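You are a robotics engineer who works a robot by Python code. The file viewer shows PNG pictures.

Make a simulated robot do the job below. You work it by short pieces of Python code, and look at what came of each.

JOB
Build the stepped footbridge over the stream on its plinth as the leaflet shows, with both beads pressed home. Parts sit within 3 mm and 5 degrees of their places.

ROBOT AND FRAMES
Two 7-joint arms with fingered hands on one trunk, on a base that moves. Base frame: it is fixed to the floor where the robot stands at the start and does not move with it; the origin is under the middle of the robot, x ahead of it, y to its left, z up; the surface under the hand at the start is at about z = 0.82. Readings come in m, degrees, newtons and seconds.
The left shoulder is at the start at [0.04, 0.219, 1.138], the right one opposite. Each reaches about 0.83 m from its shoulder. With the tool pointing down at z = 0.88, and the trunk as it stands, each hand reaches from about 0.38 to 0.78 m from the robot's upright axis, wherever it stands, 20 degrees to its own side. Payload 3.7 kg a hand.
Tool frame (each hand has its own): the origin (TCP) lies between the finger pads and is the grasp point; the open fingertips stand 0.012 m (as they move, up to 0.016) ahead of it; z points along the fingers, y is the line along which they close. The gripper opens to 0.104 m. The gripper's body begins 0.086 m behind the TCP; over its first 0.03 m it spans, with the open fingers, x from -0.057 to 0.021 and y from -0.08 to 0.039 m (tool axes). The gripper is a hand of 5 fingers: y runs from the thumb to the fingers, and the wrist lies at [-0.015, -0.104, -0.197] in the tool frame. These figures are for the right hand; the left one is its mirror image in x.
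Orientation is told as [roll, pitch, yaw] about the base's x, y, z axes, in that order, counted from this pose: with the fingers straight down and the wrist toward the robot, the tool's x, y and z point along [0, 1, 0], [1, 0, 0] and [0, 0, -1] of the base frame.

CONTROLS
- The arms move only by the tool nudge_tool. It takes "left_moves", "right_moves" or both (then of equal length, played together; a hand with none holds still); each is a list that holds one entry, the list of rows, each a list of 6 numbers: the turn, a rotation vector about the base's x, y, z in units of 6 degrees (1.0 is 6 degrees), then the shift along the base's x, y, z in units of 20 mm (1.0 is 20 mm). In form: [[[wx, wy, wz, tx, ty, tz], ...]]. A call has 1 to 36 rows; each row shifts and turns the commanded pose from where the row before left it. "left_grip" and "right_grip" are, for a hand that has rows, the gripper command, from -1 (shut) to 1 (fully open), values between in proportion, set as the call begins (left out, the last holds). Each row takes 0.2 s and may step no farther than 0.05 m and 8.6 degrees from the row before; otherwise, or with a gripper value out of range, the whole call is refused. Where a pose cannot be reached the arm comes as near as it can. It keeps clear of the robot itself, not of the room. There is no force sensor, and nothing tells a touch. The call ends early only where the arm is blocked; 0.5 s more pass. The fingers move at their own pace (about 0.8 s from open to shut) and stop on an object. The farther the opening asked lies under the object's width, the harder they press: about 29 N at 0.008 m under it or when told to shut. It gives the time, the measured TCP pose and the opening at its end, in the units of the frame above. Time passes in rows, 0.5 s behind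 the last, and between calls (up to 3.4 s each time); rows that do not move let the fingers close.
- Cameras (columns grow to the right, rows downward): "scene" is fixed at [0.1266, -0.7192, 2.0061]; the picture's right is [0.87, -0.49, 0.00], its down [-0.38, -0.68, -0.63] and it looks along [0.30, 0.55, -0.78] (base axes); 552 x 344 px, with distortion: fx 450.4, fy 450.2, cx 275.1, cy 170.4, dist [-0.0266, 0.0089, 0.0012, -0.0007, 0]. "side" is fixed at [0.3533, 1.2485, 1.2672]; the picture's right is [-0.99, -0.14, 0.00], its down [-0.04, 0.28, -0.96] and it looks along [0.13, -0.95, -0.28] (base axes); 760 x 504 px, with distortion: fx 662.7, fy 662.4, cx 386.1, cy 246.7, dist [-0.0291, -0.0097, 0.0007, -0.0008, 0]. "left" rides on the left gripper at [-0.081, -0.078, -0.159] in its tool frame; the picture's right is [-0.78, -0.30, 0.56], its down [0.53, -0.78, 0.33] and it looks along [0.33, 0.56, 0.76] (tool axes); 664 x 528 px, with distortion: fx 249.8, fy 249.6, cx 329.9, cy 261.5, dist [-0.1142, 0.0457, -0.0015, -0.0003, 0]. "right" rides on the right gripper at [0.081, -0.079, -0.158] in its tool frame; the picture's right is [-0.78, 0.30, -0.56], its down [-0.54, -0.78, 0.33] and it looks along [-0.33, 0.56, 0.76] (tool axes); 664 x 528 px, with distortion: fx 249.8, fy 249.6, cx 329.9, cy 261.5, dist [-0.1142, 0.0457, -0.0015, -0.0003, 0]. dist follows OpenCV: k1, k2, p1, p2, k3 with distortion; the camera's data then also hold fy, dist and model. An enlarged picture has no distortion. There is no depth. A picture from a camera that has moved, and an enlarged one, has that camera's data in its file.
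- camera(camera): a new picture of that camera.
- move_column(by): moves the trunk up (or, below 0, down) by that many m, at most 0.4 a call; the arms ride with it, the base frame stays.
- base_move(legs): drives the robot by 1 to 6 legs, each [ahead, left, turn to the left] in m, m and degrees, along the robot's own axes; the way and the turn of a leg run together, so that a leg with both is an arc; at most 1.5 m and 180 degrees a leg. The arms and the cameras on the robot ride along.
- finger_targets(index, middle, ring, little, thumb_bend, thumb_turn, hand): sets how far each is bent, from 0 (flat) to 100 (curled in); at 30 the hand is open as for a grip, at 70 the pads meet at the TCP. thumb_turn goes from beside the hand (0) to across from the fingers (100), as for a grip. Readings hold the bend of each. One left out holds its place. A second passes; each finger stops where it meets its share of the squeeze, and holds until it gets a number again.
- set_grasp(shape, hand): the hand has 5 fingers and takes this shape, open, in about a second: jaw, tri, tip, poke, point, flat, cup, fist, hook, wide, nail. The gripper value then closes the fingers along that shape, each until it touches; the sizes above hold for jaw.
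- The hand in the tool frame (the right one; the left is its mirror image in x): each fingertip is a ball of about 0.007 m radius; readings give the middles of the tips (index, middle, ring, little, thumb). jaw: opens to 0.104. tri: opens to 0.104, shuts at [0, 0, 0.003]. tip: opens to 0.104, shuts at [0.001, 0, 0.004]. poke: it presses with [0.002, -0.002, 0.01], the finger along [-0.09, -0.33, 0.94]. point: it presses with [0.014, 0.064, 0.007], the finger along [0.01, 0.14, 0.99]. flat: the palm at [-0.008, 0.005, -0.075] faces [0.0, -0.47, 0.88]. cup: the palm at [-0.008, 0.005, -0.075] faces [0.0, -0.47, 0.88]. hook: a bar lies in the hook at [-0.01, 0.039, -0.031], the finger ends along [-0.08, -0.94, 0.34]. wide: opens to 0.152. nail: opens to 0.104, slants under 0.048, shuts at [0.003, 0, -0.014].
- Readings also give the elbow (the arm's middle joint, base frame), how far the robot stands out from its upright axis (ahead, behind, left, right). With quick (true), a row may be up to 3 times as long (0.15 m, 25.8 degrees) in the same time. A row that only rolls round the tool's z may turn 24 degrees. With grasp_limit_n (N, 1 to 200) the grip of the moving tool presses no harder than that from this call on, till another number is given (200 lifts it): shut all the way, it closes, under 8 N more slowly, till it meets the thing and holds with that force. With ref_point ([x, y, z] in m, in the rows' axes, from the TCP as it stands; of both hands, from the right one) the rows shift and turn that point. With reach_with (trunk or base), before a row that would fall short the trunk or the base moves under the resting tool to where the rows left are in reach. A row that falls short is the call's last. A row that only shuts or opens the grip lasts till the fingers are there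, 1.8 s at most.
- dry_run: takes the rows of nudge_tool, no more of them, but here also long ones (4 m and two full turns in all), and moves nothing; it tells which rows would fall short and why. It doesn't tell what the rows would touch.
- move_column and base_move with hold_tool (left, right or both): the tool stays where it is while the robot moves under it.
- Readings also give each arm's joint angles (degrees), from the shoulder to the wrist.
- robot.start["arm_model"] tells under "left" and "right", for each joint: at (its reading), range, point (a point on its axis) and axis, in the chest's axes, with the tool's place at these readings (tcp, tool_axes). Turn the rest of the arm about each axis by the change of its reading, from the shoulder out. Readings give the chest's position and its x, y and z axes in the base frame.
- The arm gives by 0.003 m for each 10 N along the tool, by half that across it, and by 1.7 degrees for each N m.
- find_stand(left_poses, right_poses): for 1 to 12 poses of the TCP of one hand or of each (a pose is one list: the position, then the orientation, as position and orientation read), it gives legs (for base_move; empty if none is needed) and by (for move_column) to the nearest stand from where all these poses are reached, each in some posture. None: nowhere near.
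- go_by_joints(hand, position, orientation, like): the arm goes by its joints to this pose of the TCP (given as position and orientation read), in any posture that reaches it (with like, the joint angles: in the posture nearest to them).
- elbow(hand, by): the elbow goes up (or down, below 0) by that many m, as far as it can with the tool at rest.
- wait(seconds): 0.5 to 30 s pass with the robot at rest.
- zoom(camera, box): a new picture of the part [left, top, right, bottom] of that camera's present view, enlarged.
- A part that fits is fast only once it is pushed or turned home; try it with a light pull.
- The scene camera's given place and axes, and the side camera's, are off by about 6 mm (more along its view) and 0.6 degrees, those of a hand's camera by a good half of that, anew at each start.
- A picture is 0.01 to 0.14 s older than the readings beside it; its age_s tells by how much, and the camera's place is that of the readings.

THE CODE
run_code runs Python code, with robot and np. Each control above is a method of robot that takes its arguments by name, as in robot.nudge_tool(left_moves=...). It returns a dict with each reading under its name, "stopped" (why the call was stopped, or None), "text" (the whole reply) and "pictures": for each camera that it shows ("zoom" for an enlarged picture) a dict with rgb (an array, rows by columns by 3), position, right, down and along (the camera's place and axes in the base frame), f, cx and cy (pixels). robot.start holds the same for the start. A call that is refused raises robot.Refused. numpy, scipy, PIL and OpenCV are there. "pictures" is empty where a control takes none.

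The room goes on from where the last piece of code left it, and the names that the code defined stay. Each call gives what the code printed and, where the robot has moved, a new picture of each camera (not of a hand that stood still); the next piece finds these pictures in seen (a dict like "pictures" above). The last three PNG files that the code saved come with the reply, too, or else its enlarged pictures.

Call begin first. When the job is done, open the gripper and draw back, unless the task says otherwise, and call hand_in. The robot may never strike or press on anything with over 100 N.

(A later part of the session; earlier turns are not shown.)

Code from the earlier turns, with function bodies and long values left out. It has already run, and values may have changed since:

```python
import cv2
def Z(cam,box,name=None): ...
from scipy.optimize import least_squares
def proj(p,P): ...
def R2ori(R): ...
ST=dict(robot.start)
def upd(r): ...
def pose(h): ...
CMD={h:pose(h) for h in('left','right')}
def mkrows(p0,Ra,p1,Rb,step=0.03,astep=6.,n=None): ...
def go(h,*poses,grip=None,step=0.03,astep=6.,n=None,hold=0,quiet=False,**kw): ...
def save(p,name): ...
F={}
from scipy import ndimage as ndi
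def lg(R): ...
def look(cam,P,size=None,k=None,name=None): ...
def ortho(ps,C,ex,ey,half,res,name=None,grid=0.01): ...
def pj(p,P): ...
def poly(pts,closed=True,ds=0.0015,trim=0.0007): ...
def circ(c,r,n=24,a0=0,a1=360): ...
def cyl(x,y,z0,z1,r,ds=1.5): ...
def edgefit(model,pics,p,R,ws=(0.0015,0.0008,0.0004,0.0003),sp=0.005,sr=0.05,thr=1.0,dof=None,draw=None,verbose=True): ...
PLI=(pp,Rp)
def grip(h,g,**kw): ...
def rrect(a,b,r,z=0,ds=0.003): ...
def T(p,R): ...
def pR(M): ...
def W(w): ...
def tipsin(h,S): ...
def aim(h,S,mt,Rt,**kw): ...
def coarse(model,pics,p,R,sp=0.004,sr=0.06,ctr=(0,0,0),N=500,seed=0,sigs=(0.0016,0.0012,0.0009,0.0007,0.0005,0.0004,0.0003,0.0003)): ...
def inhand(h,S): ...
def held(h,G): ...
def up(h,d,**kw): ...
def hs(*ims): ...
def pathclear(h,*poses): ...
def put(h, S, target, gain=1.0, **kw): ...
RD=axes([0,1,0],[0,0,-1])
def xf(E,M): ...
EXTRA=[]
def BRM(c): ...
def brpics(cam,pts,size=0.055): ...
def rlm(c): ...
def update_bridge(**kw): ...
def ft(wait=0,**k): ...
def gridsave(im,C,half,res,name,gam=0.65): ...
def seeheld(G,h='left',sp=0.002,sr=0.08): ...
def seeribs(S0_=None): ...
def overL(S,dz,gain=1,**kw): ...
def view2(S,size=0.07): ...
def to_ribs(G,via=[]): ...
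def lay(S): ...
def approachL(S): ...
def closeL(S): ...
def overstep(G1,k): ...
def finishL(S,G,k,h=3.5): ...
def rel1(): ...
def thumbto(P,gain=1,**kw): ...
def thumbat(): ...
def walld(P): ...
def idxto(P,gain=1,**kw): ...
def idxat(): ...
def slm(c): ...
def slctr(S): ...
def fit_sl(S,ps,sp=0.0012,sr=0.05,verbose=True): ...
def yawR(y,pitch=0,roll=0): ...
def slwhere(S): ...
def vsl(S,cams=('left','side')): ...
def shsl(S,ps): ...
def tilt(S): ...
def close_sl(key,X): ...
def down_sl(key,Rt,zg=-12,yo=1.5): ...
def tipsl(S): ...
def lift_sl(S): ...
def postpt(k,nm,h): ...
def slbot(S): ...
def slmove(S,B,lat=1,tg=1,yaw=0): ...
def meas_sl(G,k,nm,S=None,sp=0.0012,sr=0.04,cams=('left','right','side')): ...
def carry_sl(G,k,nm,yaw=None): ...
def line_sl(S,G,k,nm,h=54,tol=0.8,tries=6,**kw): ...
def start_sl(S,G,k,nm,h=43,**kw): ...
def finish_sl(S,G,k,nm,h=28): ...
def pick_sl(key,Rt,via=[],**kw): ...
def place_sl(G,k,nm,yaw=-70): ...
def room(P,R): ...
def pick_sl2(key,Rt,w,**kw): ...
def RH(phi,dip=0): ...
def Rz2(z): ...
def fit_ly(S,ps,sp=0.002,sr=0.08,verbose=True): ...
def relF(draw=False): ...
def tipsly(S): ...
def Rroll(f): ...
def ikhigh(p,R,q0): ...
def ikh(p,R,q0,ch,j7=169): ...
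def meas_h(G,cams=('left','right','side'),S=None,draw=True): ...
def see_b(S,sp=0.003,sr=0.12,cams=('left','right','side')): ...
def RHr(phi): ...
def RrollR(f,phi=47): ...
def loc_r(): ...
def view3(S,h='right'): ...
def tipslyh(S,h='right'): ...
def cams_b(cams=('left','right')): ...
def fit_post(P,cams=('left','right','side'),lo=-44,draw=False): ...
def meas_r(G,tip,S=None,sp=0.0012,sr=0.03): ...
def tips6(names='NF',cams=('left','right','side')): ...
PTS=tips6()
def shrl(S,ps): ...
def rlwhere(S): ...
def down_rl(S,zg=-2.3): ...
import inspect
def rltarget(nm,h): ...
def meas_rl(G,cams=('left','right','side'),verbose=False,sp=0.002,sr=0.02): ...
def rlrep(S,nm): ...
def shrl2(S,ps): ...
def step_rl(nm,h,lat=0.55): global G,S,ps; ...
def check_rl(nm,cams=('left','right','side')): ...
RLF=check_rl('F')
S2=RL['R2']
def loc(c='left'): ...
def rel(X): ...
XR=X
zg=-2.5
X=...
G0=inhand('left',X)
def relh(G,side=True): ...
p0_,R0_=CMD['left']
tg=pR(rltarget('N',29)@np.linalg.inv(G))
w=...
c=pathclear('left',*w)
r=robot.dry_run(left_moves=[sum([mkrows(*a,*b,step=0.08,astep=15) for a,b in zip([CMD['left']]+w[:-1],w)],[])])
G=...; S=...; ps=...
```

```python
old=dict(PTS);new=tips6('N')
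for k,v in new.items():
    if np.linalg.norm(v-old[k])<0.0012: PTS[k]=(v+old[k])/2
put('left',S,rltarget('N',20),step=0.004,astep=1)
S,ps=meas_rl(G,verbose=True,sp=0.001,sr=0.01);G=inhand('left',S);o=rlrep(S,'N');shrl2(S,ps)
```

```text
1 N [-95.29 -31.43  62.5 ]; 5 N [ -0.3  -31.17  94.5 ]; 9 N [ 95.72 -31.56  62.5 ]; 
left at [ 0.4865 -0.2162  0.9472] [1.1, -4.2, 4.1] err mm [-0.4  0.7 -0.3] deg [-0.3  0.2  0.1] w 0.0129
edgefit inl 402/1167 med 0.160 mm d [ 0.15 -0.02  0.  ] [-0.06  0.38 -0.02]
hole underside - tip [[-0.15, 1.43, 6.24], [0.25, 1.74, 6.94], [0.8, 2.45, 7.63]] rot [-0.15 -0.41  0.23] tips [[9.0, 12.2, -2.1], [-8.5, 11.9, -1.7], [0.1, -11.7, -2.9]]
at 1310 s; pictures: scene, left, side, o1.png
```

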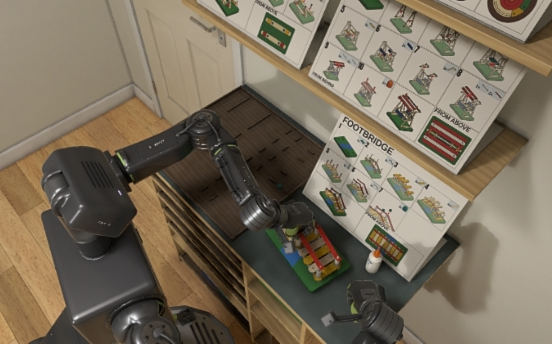

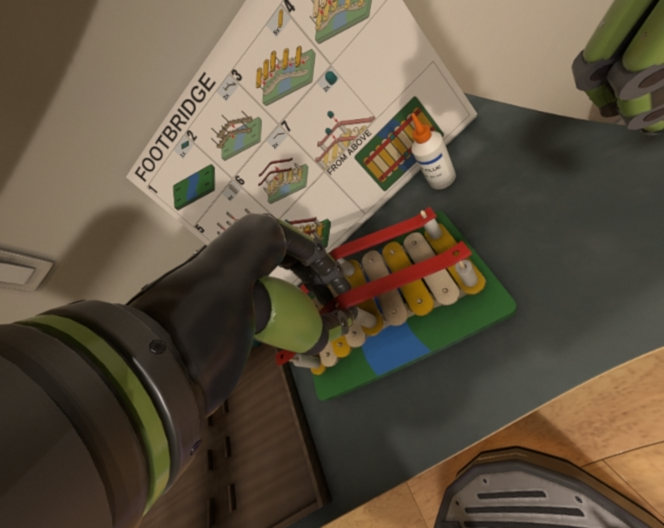

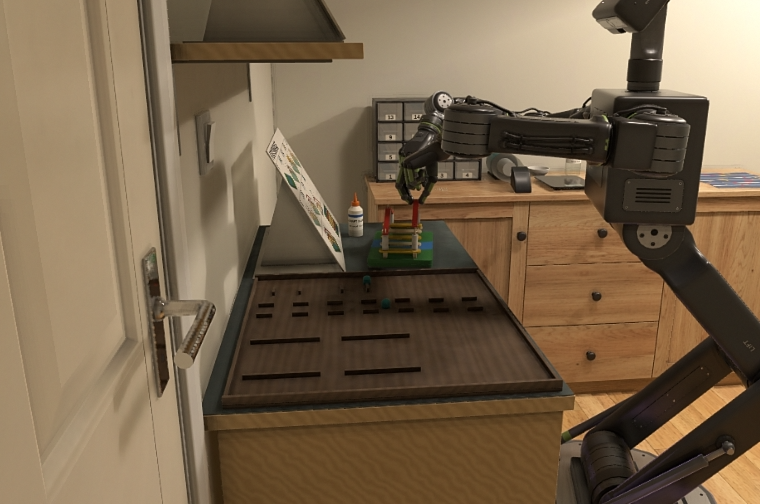

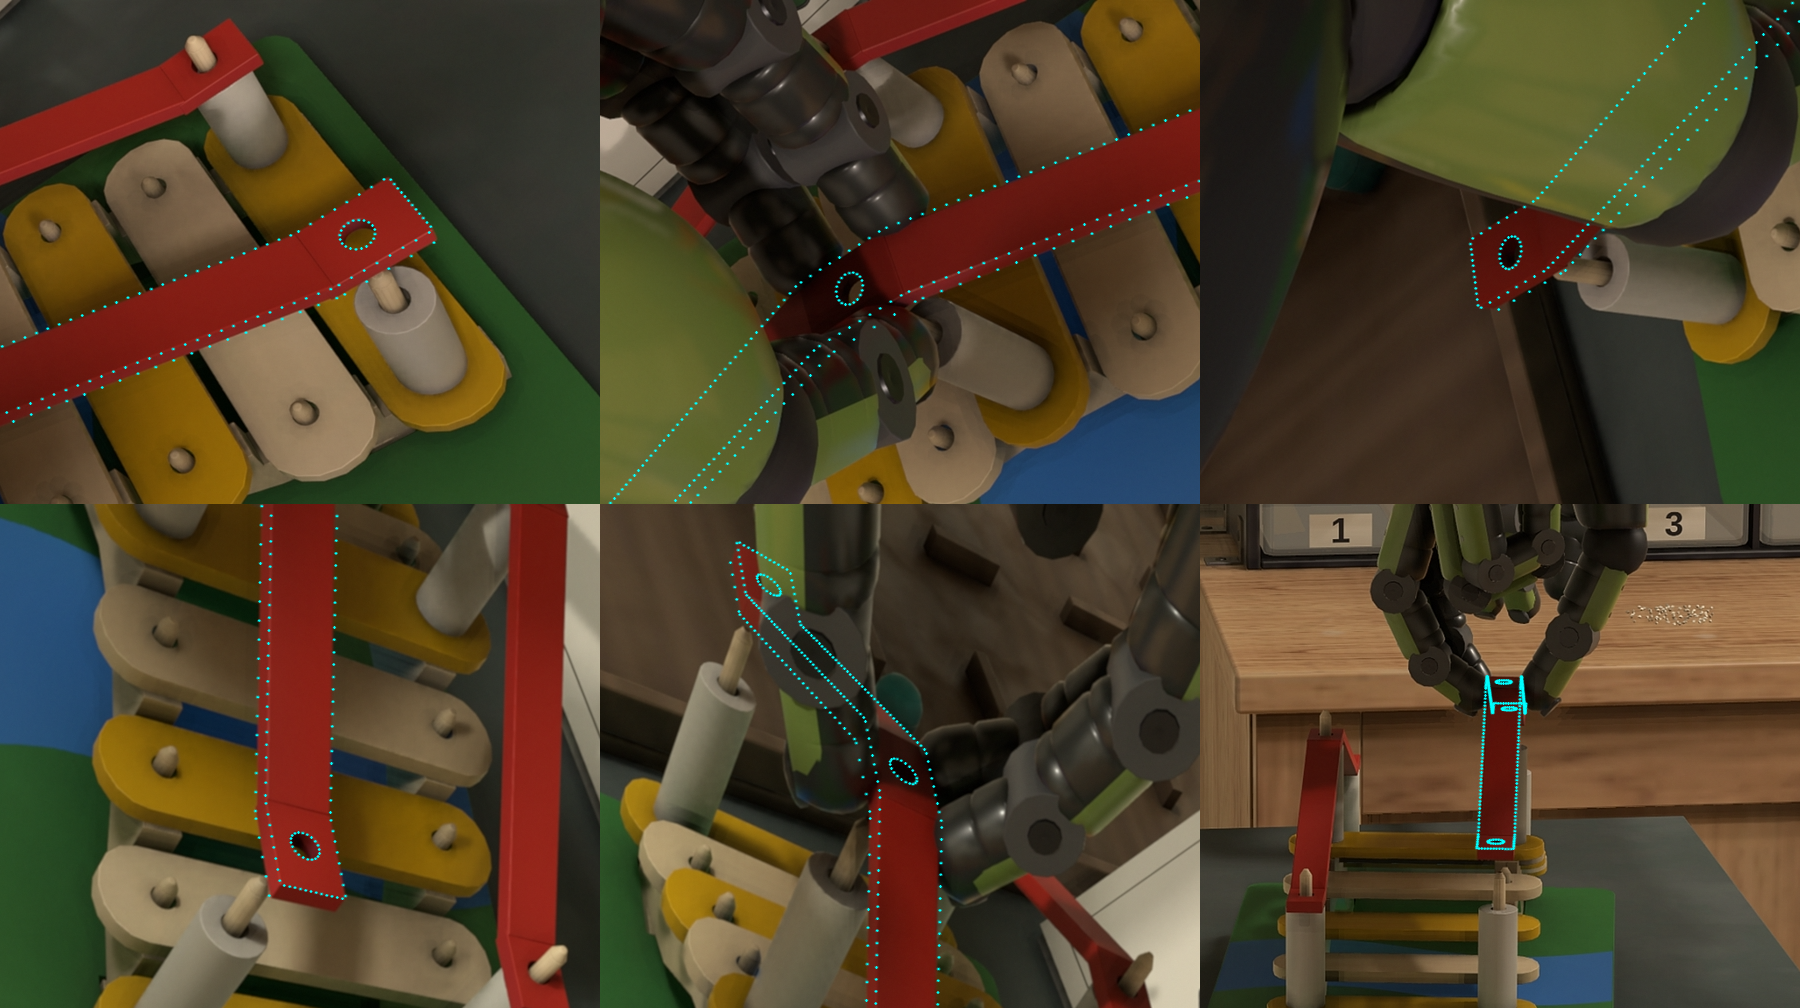

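```python
for i in range(4):
    o=step_rl('N',15.0,lat=0.65)
    if np.abs(o[:,:2]).max()<0.9: break
if np.abs(o[:,:2]).max()<1.1:
    o=step_rl('N',11.0)
    if np.abs(o[:,:2]).max()<1.4: o=step_rl('N',8.0,lat=0.7)
shrl2(S,ps)
```

```text
hole underside - tip [[0.13, 0.68, 3.43], [0.8, 0.6, 3.35], [1.09, 1.6, 3.28]] rot [0.45 0.05 0.2 ] tips [[9.0, 12.4, -2.8], [-8.5, 12.1, -2.3], [0.1, -11.6, -3.4]]
hole underside - tip [[0.26, 0.11, 3.05], [0.93, -0.33, 2.96], [1.22, 0.41, 2.87]] rot [0.55 0.05 0.01] tips [[9.1, 12.4, -2.8], [-8.4, 12.1, -2.3], [0.1, -11.6, -3.3]]
hole underside - tip [[-0.08, 0.86, 2.46], [0.62, -0.07, 2.25], [0.87, 0.0, 2.04]] rot [ 0.38  0.13 -0.33] tips [[9.0, 12.6, -2.8], [-8.5, 12.3, -2.4], [0.1, -11.4, -3.4]]
hole underside - tip [[-0.85, -0.65, -2.96], [-0.46, -1.02, -2.24], [0.1, -0.92, -1.52]] rot [-0.1  -0.43 -0.16] tips [[9.1, 12.3, -2.7], [-8.4, 12.1, -2.1], [0.1, -11.6, -3.3]]
hole underside - tip [[-0.16, 0.69, -3.49], [0.52, 0.17, -3.64], [0.8, 0.42, -3.78]] rot [ 0.17  0.09 -0.16] tips [[9.1, 12.5, -2.6], [-8.4, 12.2, -2.2], [0.0, -11.4, -3.2]]
at 1314 s; pictures: scene, left, side, o1.png
```

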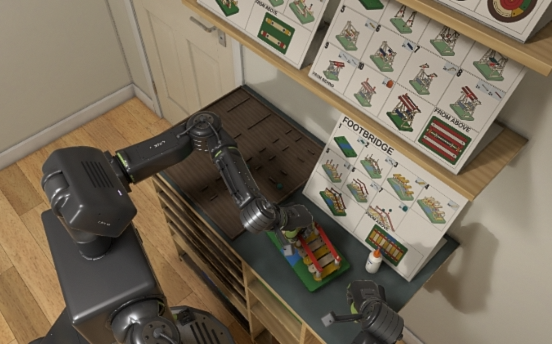

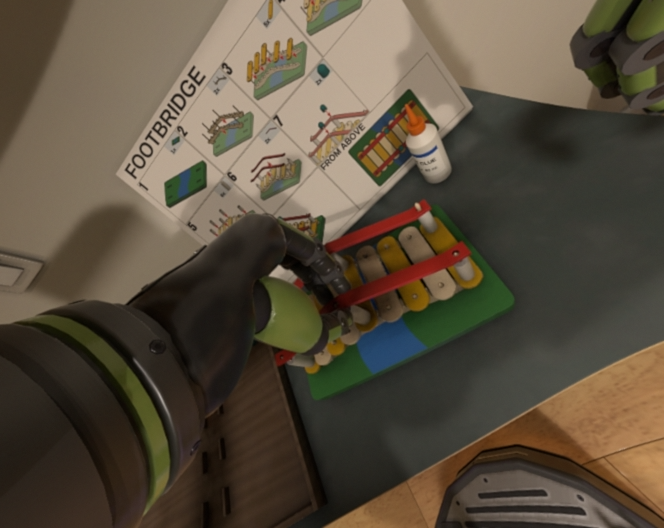

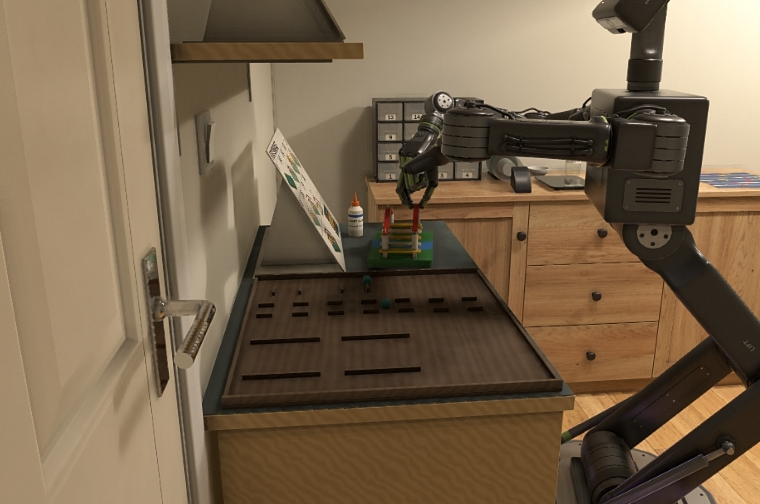

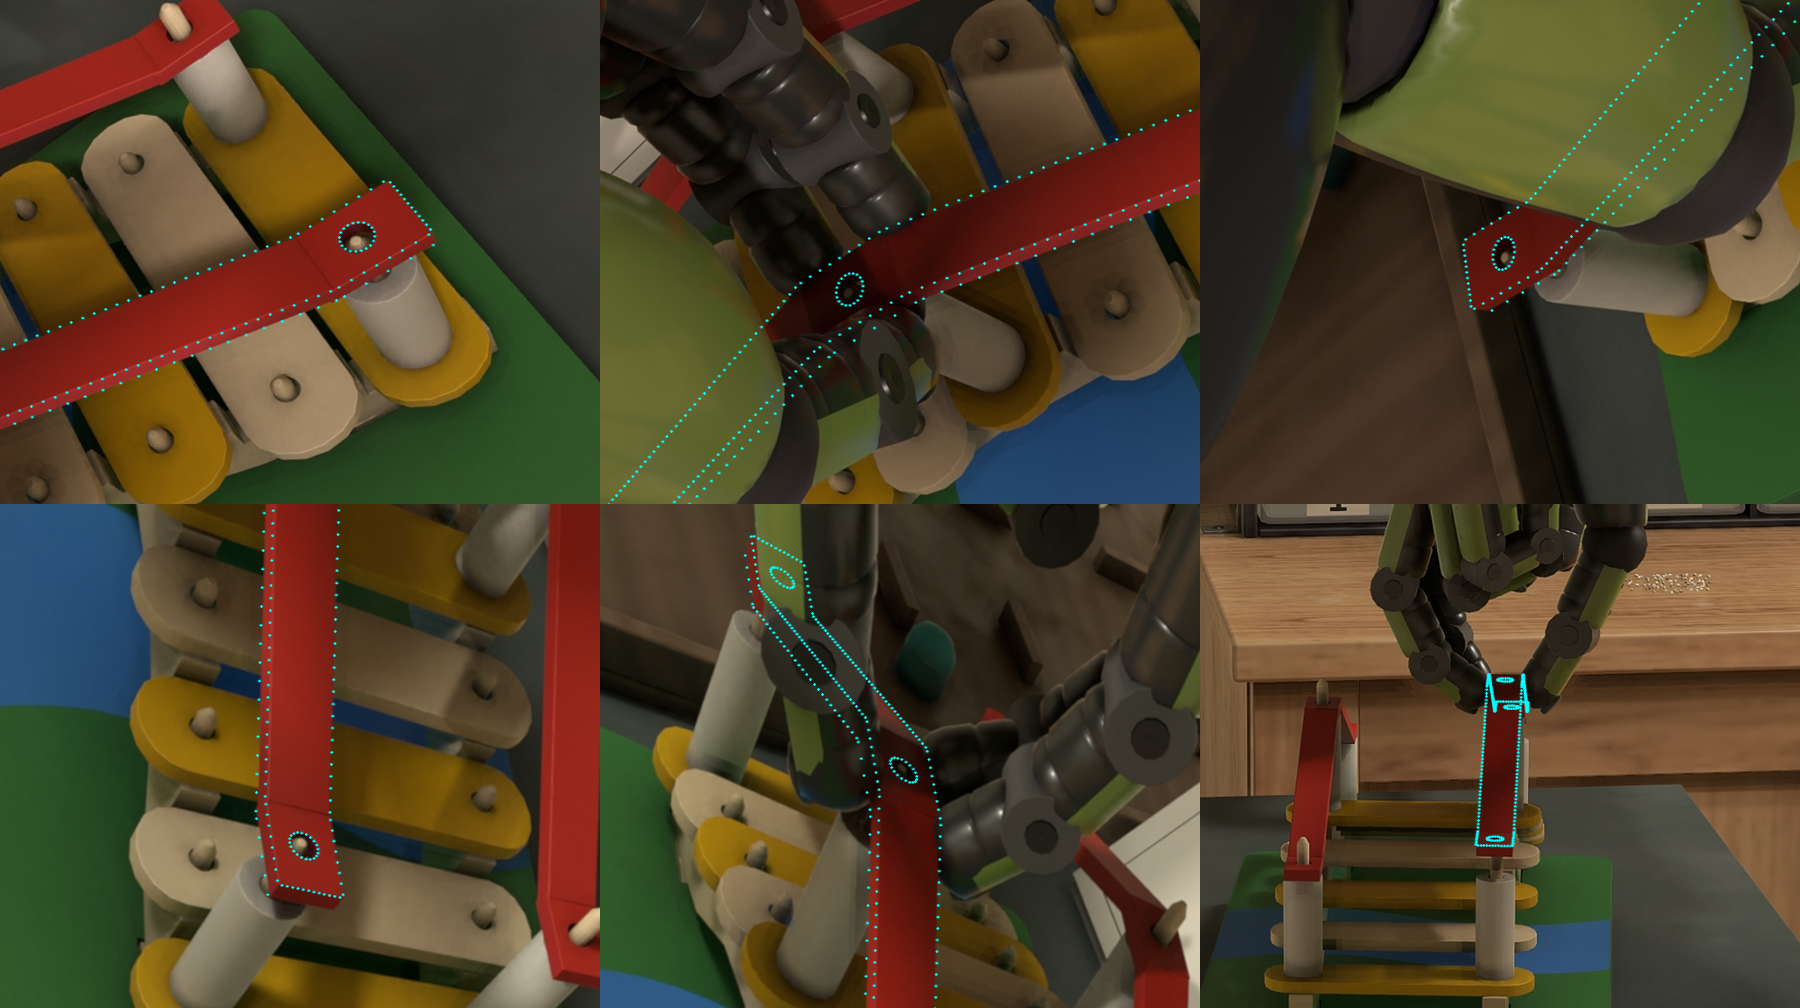

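```python
o=step_rl('N',4.5,lat=0.5)
if o[:,2].max()<-6.3:
    grip('left',W(0.016));grip('left',W(0.025));upd(robot.wait(seconds=0.6))
    print(tipsin('left',S)[[0,1,4]].tolist())
    up('left',0.035,step=0.006)
    RLN=check_rl('N')
else: shrl2(S,ps)
```

```text
hole underside - tip [[-1.09, -0.07, -7.61], [-0.3, -0.72, -8.08], [-0.14, 0.47, -8.55]] rot [1.14 0.28 0.08] tips [[8.3, 11.2, -2.3], [-7.8, 10.5, -2.2], [0.1, -10.1, -2.6]]
[[9.4, 18.8, -4.8], [-7.6, 17.4, -5.0], [1.4, -22.1, -6.0]]
left at [ 0.4842 -0.2167  0.9667] [1.3, -4.0, 4.1] err mm [-1.4 -0.9  0.3] deg [-0.3 -0.2  0.3] w 0.024
edgefit inl 467/1183 med 0.132 mm d [-0.12 -0.16  0.23] [-0.1   0.27 -0.07]
hole underside - tip [[-1.17, -0.77, -12.42], [-0.59, -0.44, -12.26], [-0.21, -0.46, -12.08]] rot [-0.84 -0.1   0.01] tips [[8.5, 20.3, 36.4], [-8.5, 19.0, 36.3], [0.4, -20.5, 34.4]]
at 1319 s; pictures: scene, left, side, o1.png
```

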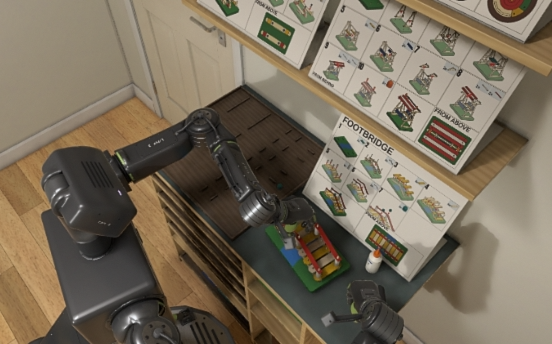

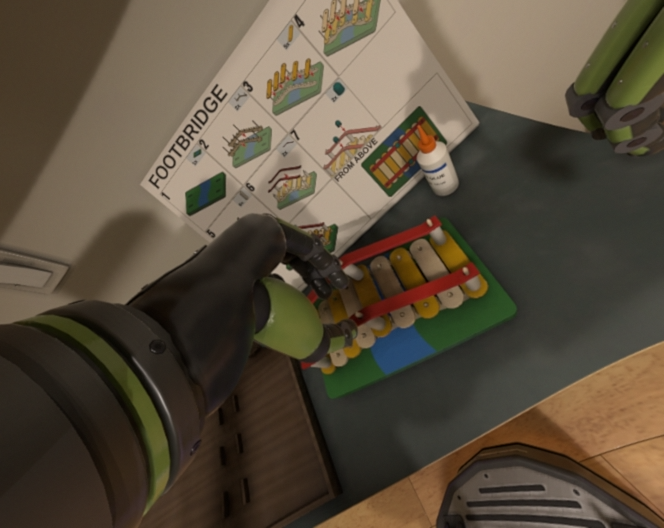

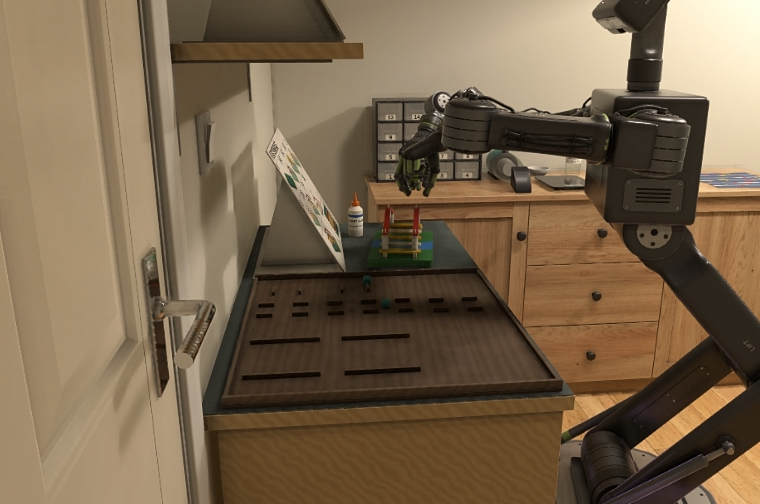

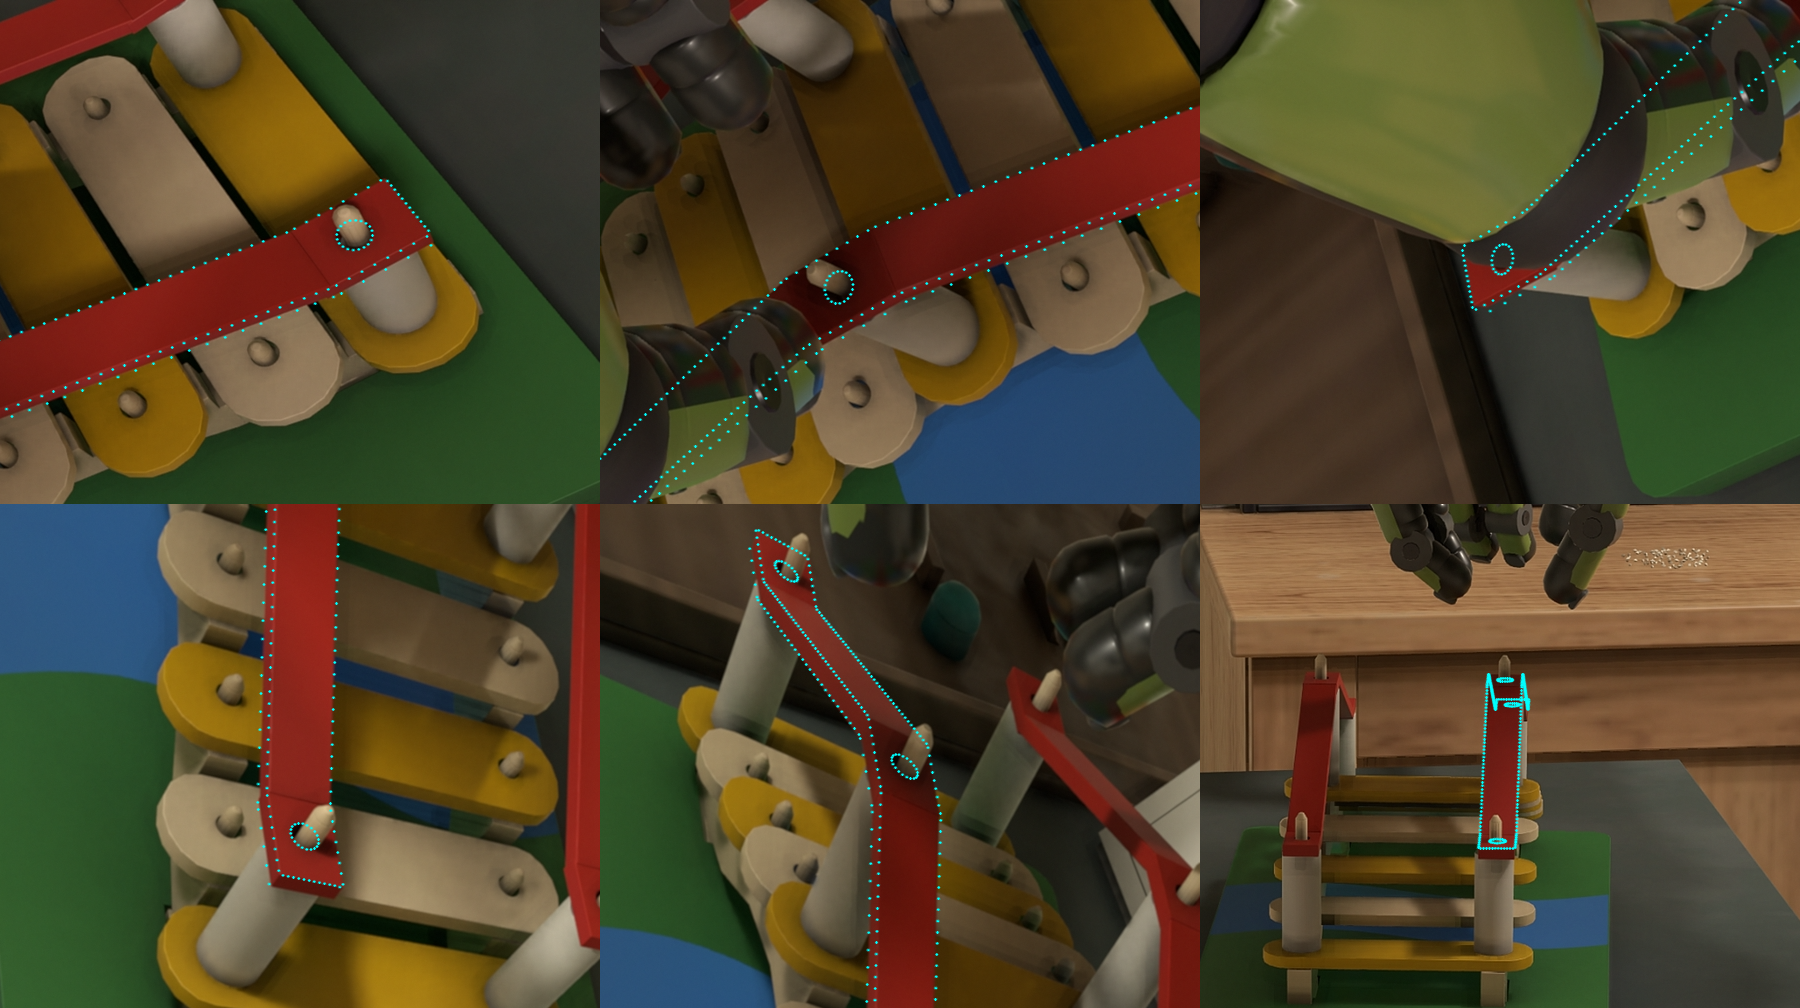

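```python
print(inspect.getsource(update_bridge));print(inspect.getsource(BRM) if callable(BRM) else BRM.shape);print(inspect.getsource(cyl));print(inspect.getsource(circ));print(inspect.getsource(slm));print(len(EXTRA),EXTRA[-1][1])
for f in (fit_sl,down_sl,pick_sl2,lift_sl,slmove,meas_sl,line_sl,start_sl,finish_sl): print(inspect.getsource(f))
a=Z('left',[310,80,410,175]);b=Z('left',[355,95,455,205])
save(hs(a['rgb'],b['rgb']),'o1.png')
save(hs(look('side',np.array([0.503,0.142,0.835]),k=12)['rgb'],look('side',np.array([0.556,0.022,0.835]),k=12)['rgb']),'o2.png')
```

```text
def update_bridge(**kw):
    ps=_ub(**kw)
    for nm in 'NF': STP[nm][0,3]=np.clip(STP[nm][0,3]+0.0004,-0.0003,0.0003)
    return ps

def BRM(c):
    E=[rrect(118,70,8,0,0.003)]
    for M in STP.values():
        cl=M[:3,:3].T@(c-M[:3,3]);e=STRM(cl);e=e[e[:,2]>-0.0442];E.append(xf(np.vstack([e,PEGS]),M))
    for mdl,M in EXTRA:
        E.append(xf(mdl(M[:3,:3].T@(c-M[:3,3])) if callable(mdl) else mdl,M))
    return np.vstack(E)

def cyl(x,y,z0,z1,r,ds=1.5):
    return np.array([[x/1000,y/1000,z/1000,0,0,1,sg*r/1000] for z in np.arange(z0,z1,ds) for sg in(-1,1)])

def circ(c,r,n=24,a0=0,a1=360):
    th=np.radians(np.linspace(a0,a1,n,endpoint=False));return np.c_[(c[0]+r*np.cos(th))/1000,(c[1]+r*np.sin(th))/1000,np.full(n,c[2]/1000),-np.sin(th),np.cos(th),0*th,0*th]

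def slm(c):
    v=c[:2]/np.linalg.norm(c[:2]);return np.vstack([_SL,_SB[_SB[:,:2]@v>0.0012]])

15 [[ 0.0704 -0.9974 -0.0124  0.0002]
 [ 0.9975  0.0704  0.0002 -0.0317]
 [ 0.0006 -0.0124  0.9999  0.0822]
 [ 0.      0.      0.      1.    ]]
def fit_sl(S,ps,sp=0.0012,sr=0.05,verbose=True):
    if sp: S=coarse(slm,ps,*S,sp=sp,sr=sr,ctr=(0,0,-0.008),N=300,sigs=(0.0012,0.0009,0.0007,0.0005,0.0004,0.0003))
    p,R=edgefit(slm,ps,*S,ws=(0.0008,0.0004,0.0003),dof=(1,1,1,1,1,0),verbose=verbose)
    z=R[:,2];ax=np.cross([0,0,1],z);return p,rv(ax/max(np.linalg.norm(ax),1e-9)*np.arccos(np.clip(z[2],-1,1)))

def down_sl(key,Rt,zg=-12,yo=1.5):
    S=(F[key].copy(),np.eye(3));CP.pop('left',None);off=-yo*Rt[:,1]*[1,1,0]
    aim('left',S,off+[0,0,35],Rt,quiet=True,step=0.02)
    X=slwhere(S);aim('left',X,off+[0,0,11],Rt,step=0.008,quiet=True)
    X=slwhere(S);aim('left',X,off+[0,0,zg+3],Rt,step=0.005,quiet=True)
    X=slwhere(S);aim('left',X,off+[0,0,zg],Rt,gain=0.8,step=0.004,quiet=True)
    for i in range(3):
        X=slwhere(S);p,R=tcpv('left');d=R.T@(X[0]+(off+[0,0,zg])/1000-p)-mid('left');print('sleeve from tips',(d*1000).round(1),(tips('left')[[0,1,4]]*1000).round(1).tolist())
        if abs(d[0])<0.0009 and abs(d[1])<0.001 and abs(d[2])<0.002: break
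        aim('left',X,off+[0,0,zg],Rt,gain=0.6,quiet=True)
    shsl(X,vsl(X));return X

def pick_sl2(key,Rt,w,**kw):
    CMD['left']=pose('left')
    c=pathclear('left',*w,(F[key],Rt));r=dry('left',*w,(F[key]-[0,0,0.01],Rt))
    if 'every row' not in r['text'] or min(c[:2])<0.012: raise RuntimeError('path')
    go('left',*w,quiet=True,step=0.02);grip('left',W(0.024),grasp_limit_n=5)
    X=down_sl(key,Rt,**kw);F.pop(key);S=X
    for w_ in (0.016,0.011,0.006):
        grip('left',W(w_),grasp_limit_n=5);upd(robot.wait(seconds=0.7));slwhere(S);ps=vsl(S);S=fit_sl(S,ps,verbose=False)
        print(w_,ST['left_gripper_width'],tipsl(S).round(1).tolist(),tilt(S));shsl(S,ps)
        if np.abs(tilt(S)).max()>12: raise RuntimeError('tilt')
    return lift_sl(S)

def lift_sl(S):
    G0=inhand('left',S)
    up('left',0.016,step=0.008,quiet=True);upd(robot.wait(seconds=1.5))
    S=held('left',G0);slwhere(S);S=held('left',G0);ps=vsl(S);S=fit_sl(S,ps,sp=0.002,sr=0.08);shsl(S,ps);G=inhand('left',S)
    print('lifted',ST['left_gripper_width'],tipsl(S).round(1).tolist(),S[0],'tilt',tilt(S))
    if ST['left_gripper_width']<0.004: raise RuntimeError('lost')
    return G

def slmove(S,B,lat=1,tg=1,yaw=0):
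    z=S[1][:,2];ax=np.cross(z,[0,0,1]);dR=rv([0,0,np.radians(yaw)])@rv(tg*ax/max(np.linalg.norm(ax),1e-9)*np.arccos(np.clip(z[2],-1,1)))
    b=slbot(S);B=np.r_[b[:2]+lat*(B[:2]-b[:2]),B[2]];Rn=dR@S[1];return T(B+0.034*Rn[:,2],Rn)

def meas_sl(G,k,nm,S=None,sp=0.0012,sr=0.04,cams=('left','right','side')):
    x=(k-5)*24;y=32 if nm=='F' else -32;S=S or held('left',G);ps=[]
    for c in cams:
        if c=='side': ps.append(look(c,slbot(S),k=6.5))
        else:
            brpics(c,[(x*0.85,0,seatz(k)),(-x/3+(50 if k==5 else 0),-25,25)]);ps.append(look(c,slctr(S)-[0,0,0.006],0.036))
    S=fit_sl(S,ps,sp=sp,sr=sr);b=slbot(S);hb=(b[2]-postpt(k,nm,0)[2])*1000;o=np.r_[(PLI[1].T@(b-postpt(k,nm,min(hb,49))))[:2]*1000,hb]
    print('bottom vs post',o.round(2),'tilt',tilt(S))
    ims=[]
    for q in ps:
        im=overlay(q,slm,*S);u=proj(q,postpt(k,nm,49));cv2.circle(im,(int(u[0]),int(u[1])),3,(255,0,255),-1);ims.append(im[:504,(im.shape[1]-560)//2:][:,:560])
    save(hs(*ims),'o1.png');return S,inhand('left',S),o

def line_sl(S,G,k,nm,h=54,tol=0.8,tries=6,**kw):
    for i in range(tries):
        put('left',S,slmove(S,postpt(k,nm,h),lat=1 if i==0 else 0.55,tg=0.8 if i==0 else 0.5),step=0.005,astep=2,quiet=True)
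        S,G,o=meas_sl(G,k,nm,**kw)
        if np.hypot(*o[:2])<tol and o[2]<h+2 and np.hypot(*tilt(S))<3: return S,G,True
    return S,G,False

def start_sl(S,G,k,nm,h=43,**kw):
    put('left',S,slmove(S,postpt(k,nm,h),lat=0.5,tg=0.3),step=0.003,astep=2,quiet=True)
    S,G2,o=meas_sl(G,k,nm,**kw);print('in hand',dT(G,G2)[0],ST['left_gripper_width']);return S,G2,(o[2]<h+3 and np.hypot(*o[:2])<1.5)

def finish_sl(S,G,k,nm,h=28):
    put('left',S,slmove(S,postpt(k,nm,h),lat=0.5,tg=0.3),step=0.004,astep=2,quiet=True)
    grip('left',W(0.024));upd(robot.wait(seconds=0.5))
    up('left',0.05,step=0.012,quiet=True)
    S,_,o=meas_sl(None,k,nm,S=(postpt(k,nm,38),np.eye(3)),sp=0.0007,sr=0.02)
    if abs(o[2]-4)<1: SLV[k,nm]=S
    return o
at 1319 s; pictures: o1.png, o2.png
```

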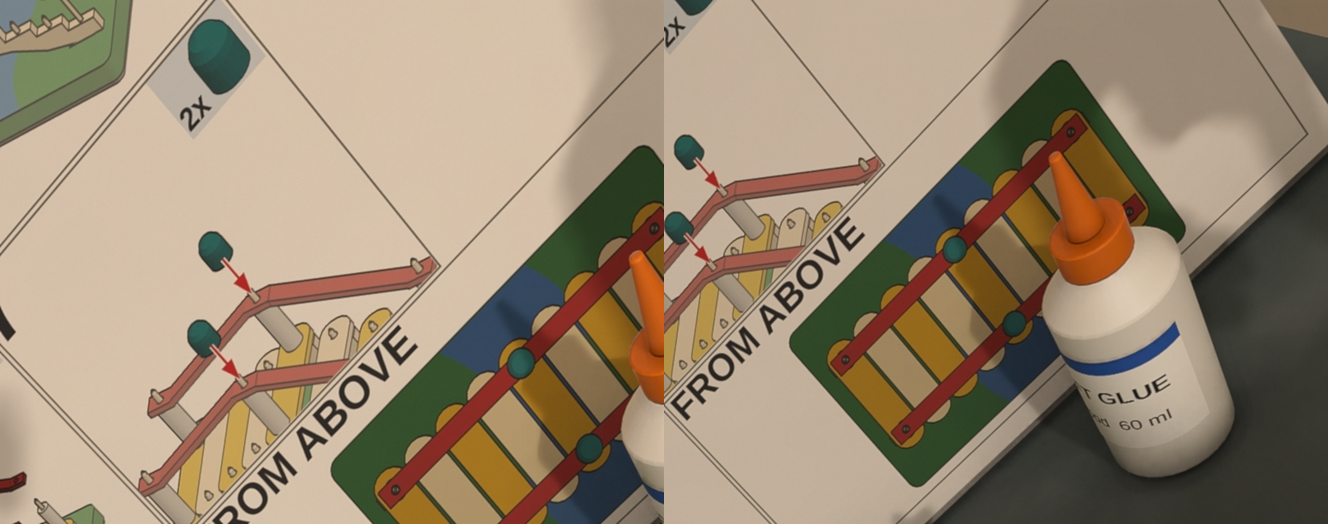

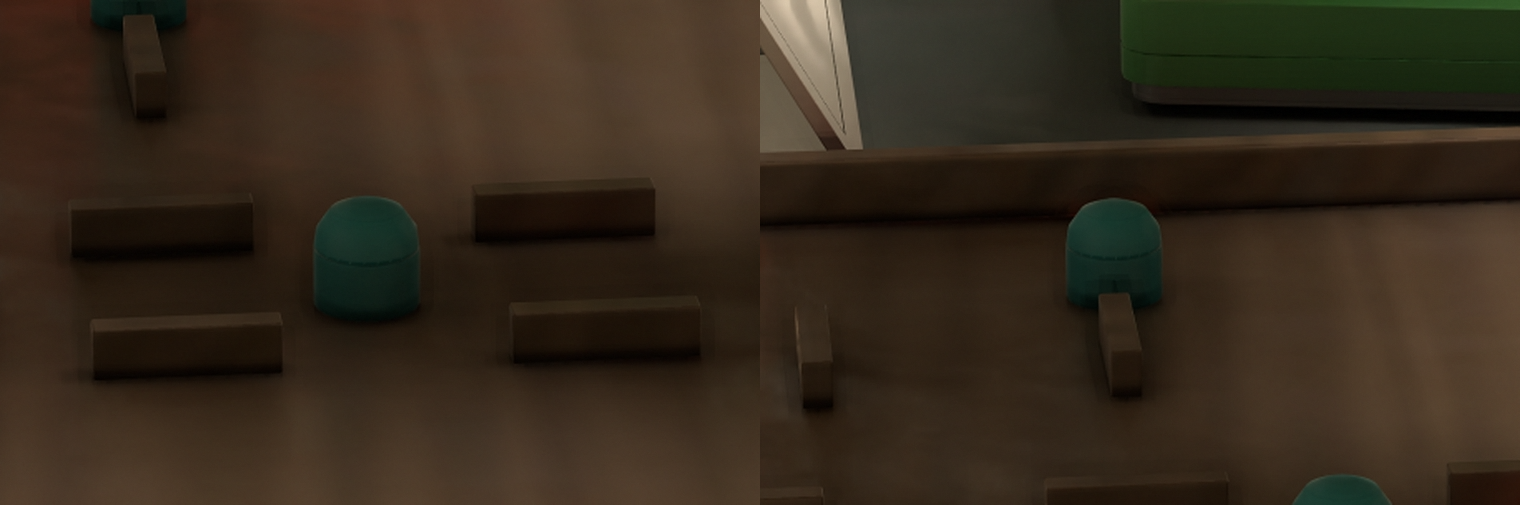

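```python
PL=np.linalg.inv(T(*PLI))
EXTRA+= [(rlm,PL@T(*RLF)),(rlm,PL@T(*RLN))]
CMD['left']=pose('left')
w=[(np.r_[0.485,-0.21,0.995],None),(np.r_[0.50,-0.02,0.98],yawR(-25)),(np.r_[0.565,0.075,0.91],yawR(-45))]
pathclear('left',*w);go('left',*w,step=0.025,astep=5)
VERB=True;loc();VERB=False
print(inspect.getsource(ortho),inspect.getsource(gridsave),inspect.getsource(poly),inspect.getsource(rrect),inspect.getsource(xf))
BD={'B1':np.array([0.503,0.142,0.8266]),'B2':np.array([0.556,0.022,0.8266])}
save(hs(*[look('left',BD[b]+[0,0,0.008],k=10)['rgb'] for b in BD]),'o1.png')
```

```text
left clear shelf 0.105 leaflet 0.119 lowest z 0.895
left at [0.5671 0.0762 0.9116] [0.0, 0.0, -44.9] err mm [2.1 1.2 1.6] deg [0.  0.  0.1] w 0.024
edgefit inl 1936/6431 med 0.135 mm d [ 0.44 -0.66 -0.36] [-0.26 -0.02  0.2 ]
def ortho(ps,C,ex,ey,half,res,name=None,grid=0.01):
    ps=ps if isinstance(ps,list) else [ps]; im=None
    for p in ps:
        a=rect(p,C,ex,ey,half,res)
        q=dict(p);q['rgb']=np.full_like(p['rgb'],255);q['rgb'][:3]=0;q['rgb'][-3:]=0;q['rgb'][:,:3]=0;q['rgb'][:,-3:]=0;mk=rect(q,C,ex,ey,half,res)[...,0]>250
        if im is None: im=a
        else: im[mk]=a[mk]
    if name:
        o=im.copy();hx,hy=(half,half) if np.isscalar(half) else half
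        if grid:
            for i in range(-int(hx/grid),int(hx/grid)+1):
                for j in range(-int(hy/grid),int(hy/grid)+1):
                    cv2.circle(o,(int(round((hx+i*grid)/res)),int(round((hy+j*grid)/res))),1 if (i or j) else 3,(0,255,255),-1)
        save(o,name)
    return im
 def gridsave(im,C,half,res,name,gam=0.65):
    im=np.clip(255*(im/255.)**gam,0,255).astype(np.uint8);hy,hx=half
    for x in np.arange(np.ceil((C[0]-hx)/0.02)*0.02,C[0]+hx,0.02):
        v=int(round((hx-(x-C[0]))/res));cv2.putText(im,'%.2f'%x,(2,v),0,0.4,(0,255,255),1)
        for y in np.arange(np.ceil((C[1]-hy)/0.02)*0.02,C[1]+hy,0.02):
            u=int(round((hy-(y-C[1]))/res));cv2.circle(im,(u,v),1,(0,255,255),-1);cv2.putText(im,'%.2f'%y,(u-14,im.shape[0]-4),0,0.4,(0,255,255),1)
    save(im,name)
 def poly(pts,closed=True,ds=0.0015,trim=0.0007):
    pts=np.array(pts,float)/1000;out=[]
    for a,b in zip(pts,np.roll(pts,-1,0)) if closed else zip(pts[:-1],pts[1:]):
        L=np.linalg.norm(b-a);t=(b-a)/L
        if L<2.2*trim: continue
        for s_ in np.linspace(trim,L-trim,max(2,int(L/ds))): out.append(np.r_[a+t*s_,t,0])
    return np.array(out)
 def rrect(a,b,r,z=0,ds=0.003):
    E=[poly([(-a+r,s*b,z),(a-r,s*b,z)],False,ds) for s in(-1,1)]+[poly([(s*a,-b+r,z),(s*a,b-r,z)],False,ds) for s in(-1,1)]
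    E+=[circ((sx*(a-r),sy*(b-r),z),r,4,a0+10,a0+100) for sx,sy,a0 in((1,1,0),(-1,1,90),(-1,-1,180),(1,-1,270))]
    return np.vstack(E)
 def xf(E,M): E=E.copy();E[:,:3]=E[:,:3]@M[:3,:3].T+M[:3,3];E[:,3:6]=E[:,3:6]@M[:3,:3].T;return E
at 1323 s; pictures: scene, left, side, o1.png
```

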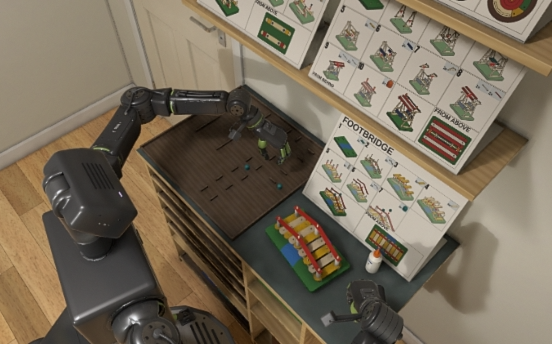

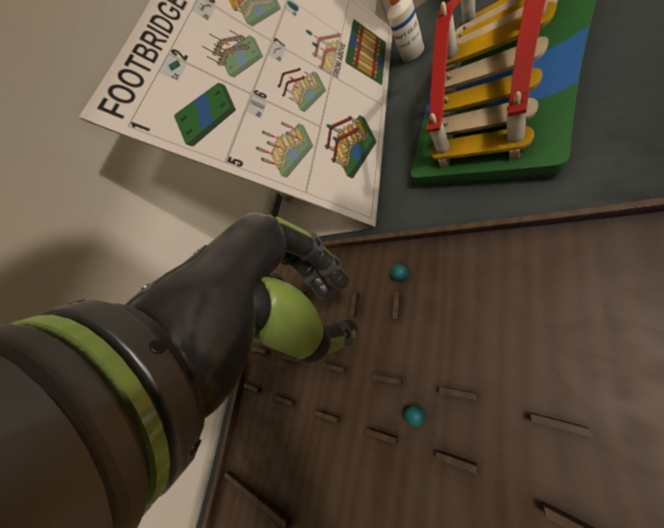

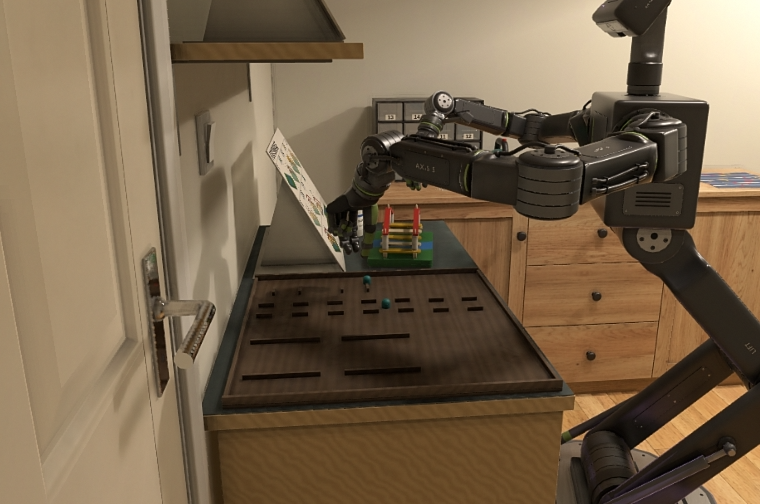

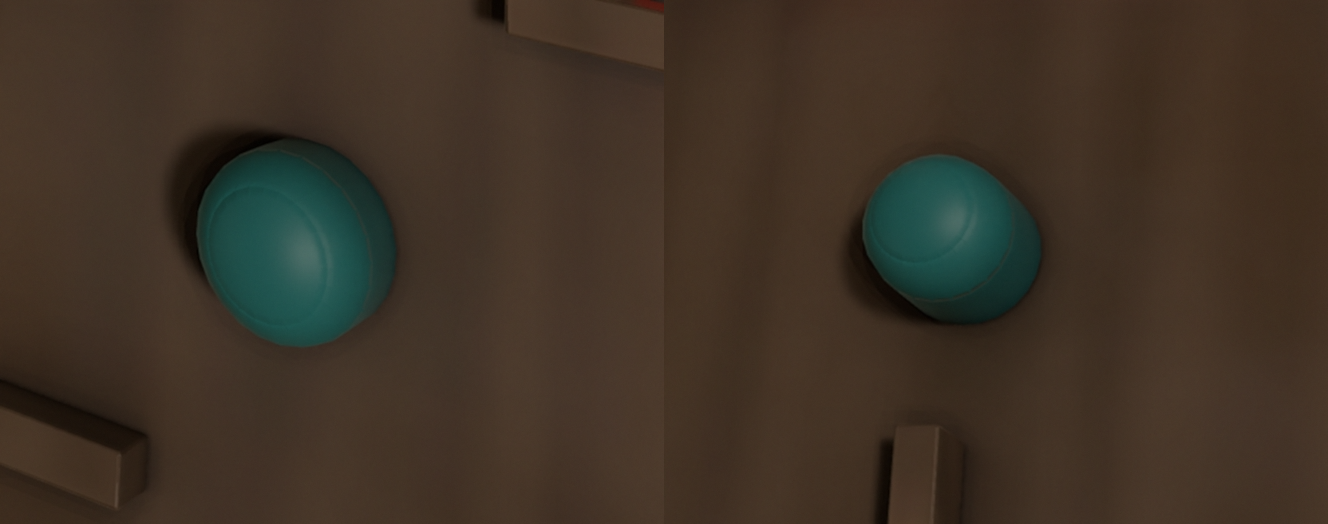

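```python
def tealc(pic,near=None,rad=None):
    a=cv2.GaussianBlur(pic['rgb'].astype(np.float32),(0,0),1.2);g=(a[...,1]+a[...,2])/2-a[...,0];s=a.sum(2)+8
    t=g/s;m=(t>0.16)&(a[...,2]>0.72*a[...,1])&(a[...,2]<1.25*a[...,1])&(g>5)
    if near is not None:
        yy,xx=np.mgrid[:m.shape[0],:m.shape[1]];m&=np.hypot(xx-near[0],yy-near[1])<rad
    m=ndi.binary_fill_holes(ndi.binary_opening(m,iterations=2));lb,n=ndi.label(m)
    if n==0: return np.zeros((0,2))
    sz=ndi.sum(m,lb,range(1,n+1));m=np.isin(lb,1+np.where(sz>0.12*sz.max())[0]);out=[]
    sm=cv2.GaussianBlur(m.astype(np.float32),(0,0),3);gy,gx=np.gradient(sm)
    for c in cv2.findContours(m.astype(np.uint8),cv2.RETR_EXTERNAL,cv2.CHAIN_APPROX_NONE)[0]:
        c=c[::3,0];nn=-np.c_[gx[c[:,1],c[:,0]],gy[c[:,1],c[:,0]]];nn/=np.linalg.norm(nn,axis=1,keepdims=True)+1e-9
        ss=np.arange(-6,6.01,0.25);q=(c[:,None]+ss[None,:,None]*nn[:,None]).astype(np.float32);pr=cv2.remap(g,q[...,0],q[...,1],cv2.INTER_LINEAR)
        d=ndi.gaussian_filter1d(-np.gradient(pr,axis=1),3,axis=1);i=d.argmax(1);ok=(i>1)&(i<len(ss)-2);out.append((c+ss[i][:,None]*nn)[ok])
    return np.vstack(out)
BPR=[(8,0),(8,9),(5.8,13.5),(2.5,15.5)]
_th=np.radians(np.arange(0,360,7.5));_D=np.c_[np.cos(np.radians(np.arange(0,360,2))),np.sin(np.radians(np.arange(0,360,2)))]
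def bdpts(pr): return np.vstack([np.c_[r*np.cos(_th),r*np.sin(_th),z+0*_th] for r,z in pr])/1000
def bdres(pic,U,S,pr):
    u,dep=pj(pic,S[0]+bdpts(pr)@S[1].T);c=u.mean(0);h=((u-c)@_D.T).max(0);return ((U-c)@_D.T-h).max(1)*dep.mean()/pic['f']*1000
def bdshow(pic,S,U=None,w=480):
    im=pic['rgb'].copy();u=pj(pic,S[0]+bdpts(BPR)@S[1].T)[0];hl=cv2.convexHull((u*8).astype(np.int32))
    im=np.clip(255*(im/255.)**0.75,0,255).astype(np.uint8)
    cv2.polylines(im,[hl],True,(255,255,0),1,cv2.LINE_AA,3)
    if U is not None:
        for a in U[::3]: cv2.circle(im,(int(a[0]*4),int(a[1]*4)),3,(255,0,255),-1,cv2.LINE_AA,2)
    return im[:504,(im.shape[1]-w)//2:][:,:w]
V=[(b,look(c,BD[b]+[0,0,0.008],k=k)) for b in BD for c,k in(('left',7),('side',9))];V=[(b,q,tealc(q,proj(q,BD[b]+[0,0,0.008]),150)) for b,q in V]
def f(x):
    pr=[(x[0],0),(x[0],9),(x[1],x[2]),(x[3],x[4])];P={'B1':BD['B1']+np.r_[x[5:7],x[9]]/1000,'B2':BD['B2']+np.r_[x[7:9],x[9]]/1000}
    return np.concatenate([bdres(q,U,(P[b],np.eye(3)),pr) for b,q,U in V]+[[0.05*x[9]]])
s=least_squares(f,[8,5.8,13.5,2.5,15.5,0,0,0,0,0],loss='soft_l1',f_scale=0.3);s=least_squares(f,s.x,loss='cauchy',f_scale=0.12);x=s.x;print(x.round(2),np.median(np.abs(s.fun)))
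BPR=[(x[0],0),(x[0],9),(x[1],x[2]),(x[3],x[4])];BD={'B1':BD['B1']+np.r_[x[5:7],x[9]]/1000,'B2':BD['B2']+np.r_[x[7:9],x[9]]/1000};print(BD)
save(hs(*[bdshow(q,(BD[b],np.eye(3)),U) for b,q,U in V]),'o1.png')
RP=[look('left',np.array([x_,y_,0.8346]),k=3.2) for x_,y_ in((0.47,0.135),(0.54,0.145),(0.60,0.16),(0.57,0.06),(0.39,0.11))]
C=np.array([0.52,0.115,0.8346]);im=ortho(RP,C,np.array([0,-1,0]),np.array([-1,0,0]),(0.11,0.14),0.00025);gridsave(im,C,(0.11,0.14),0.00025,'o2.png')
```

```text
[ 7.42  7.78 12.25 -3.43 15.15  3.13  0.11  4.99 -1.49  0.74] 0.27218555058568555
{'B1': array([0.5061, 0.1421, 0.8273]), 'B2': array([0.561 , 0.0205, 0.8273])}
at 1323 s; pictures: o1.png, o2.png
```

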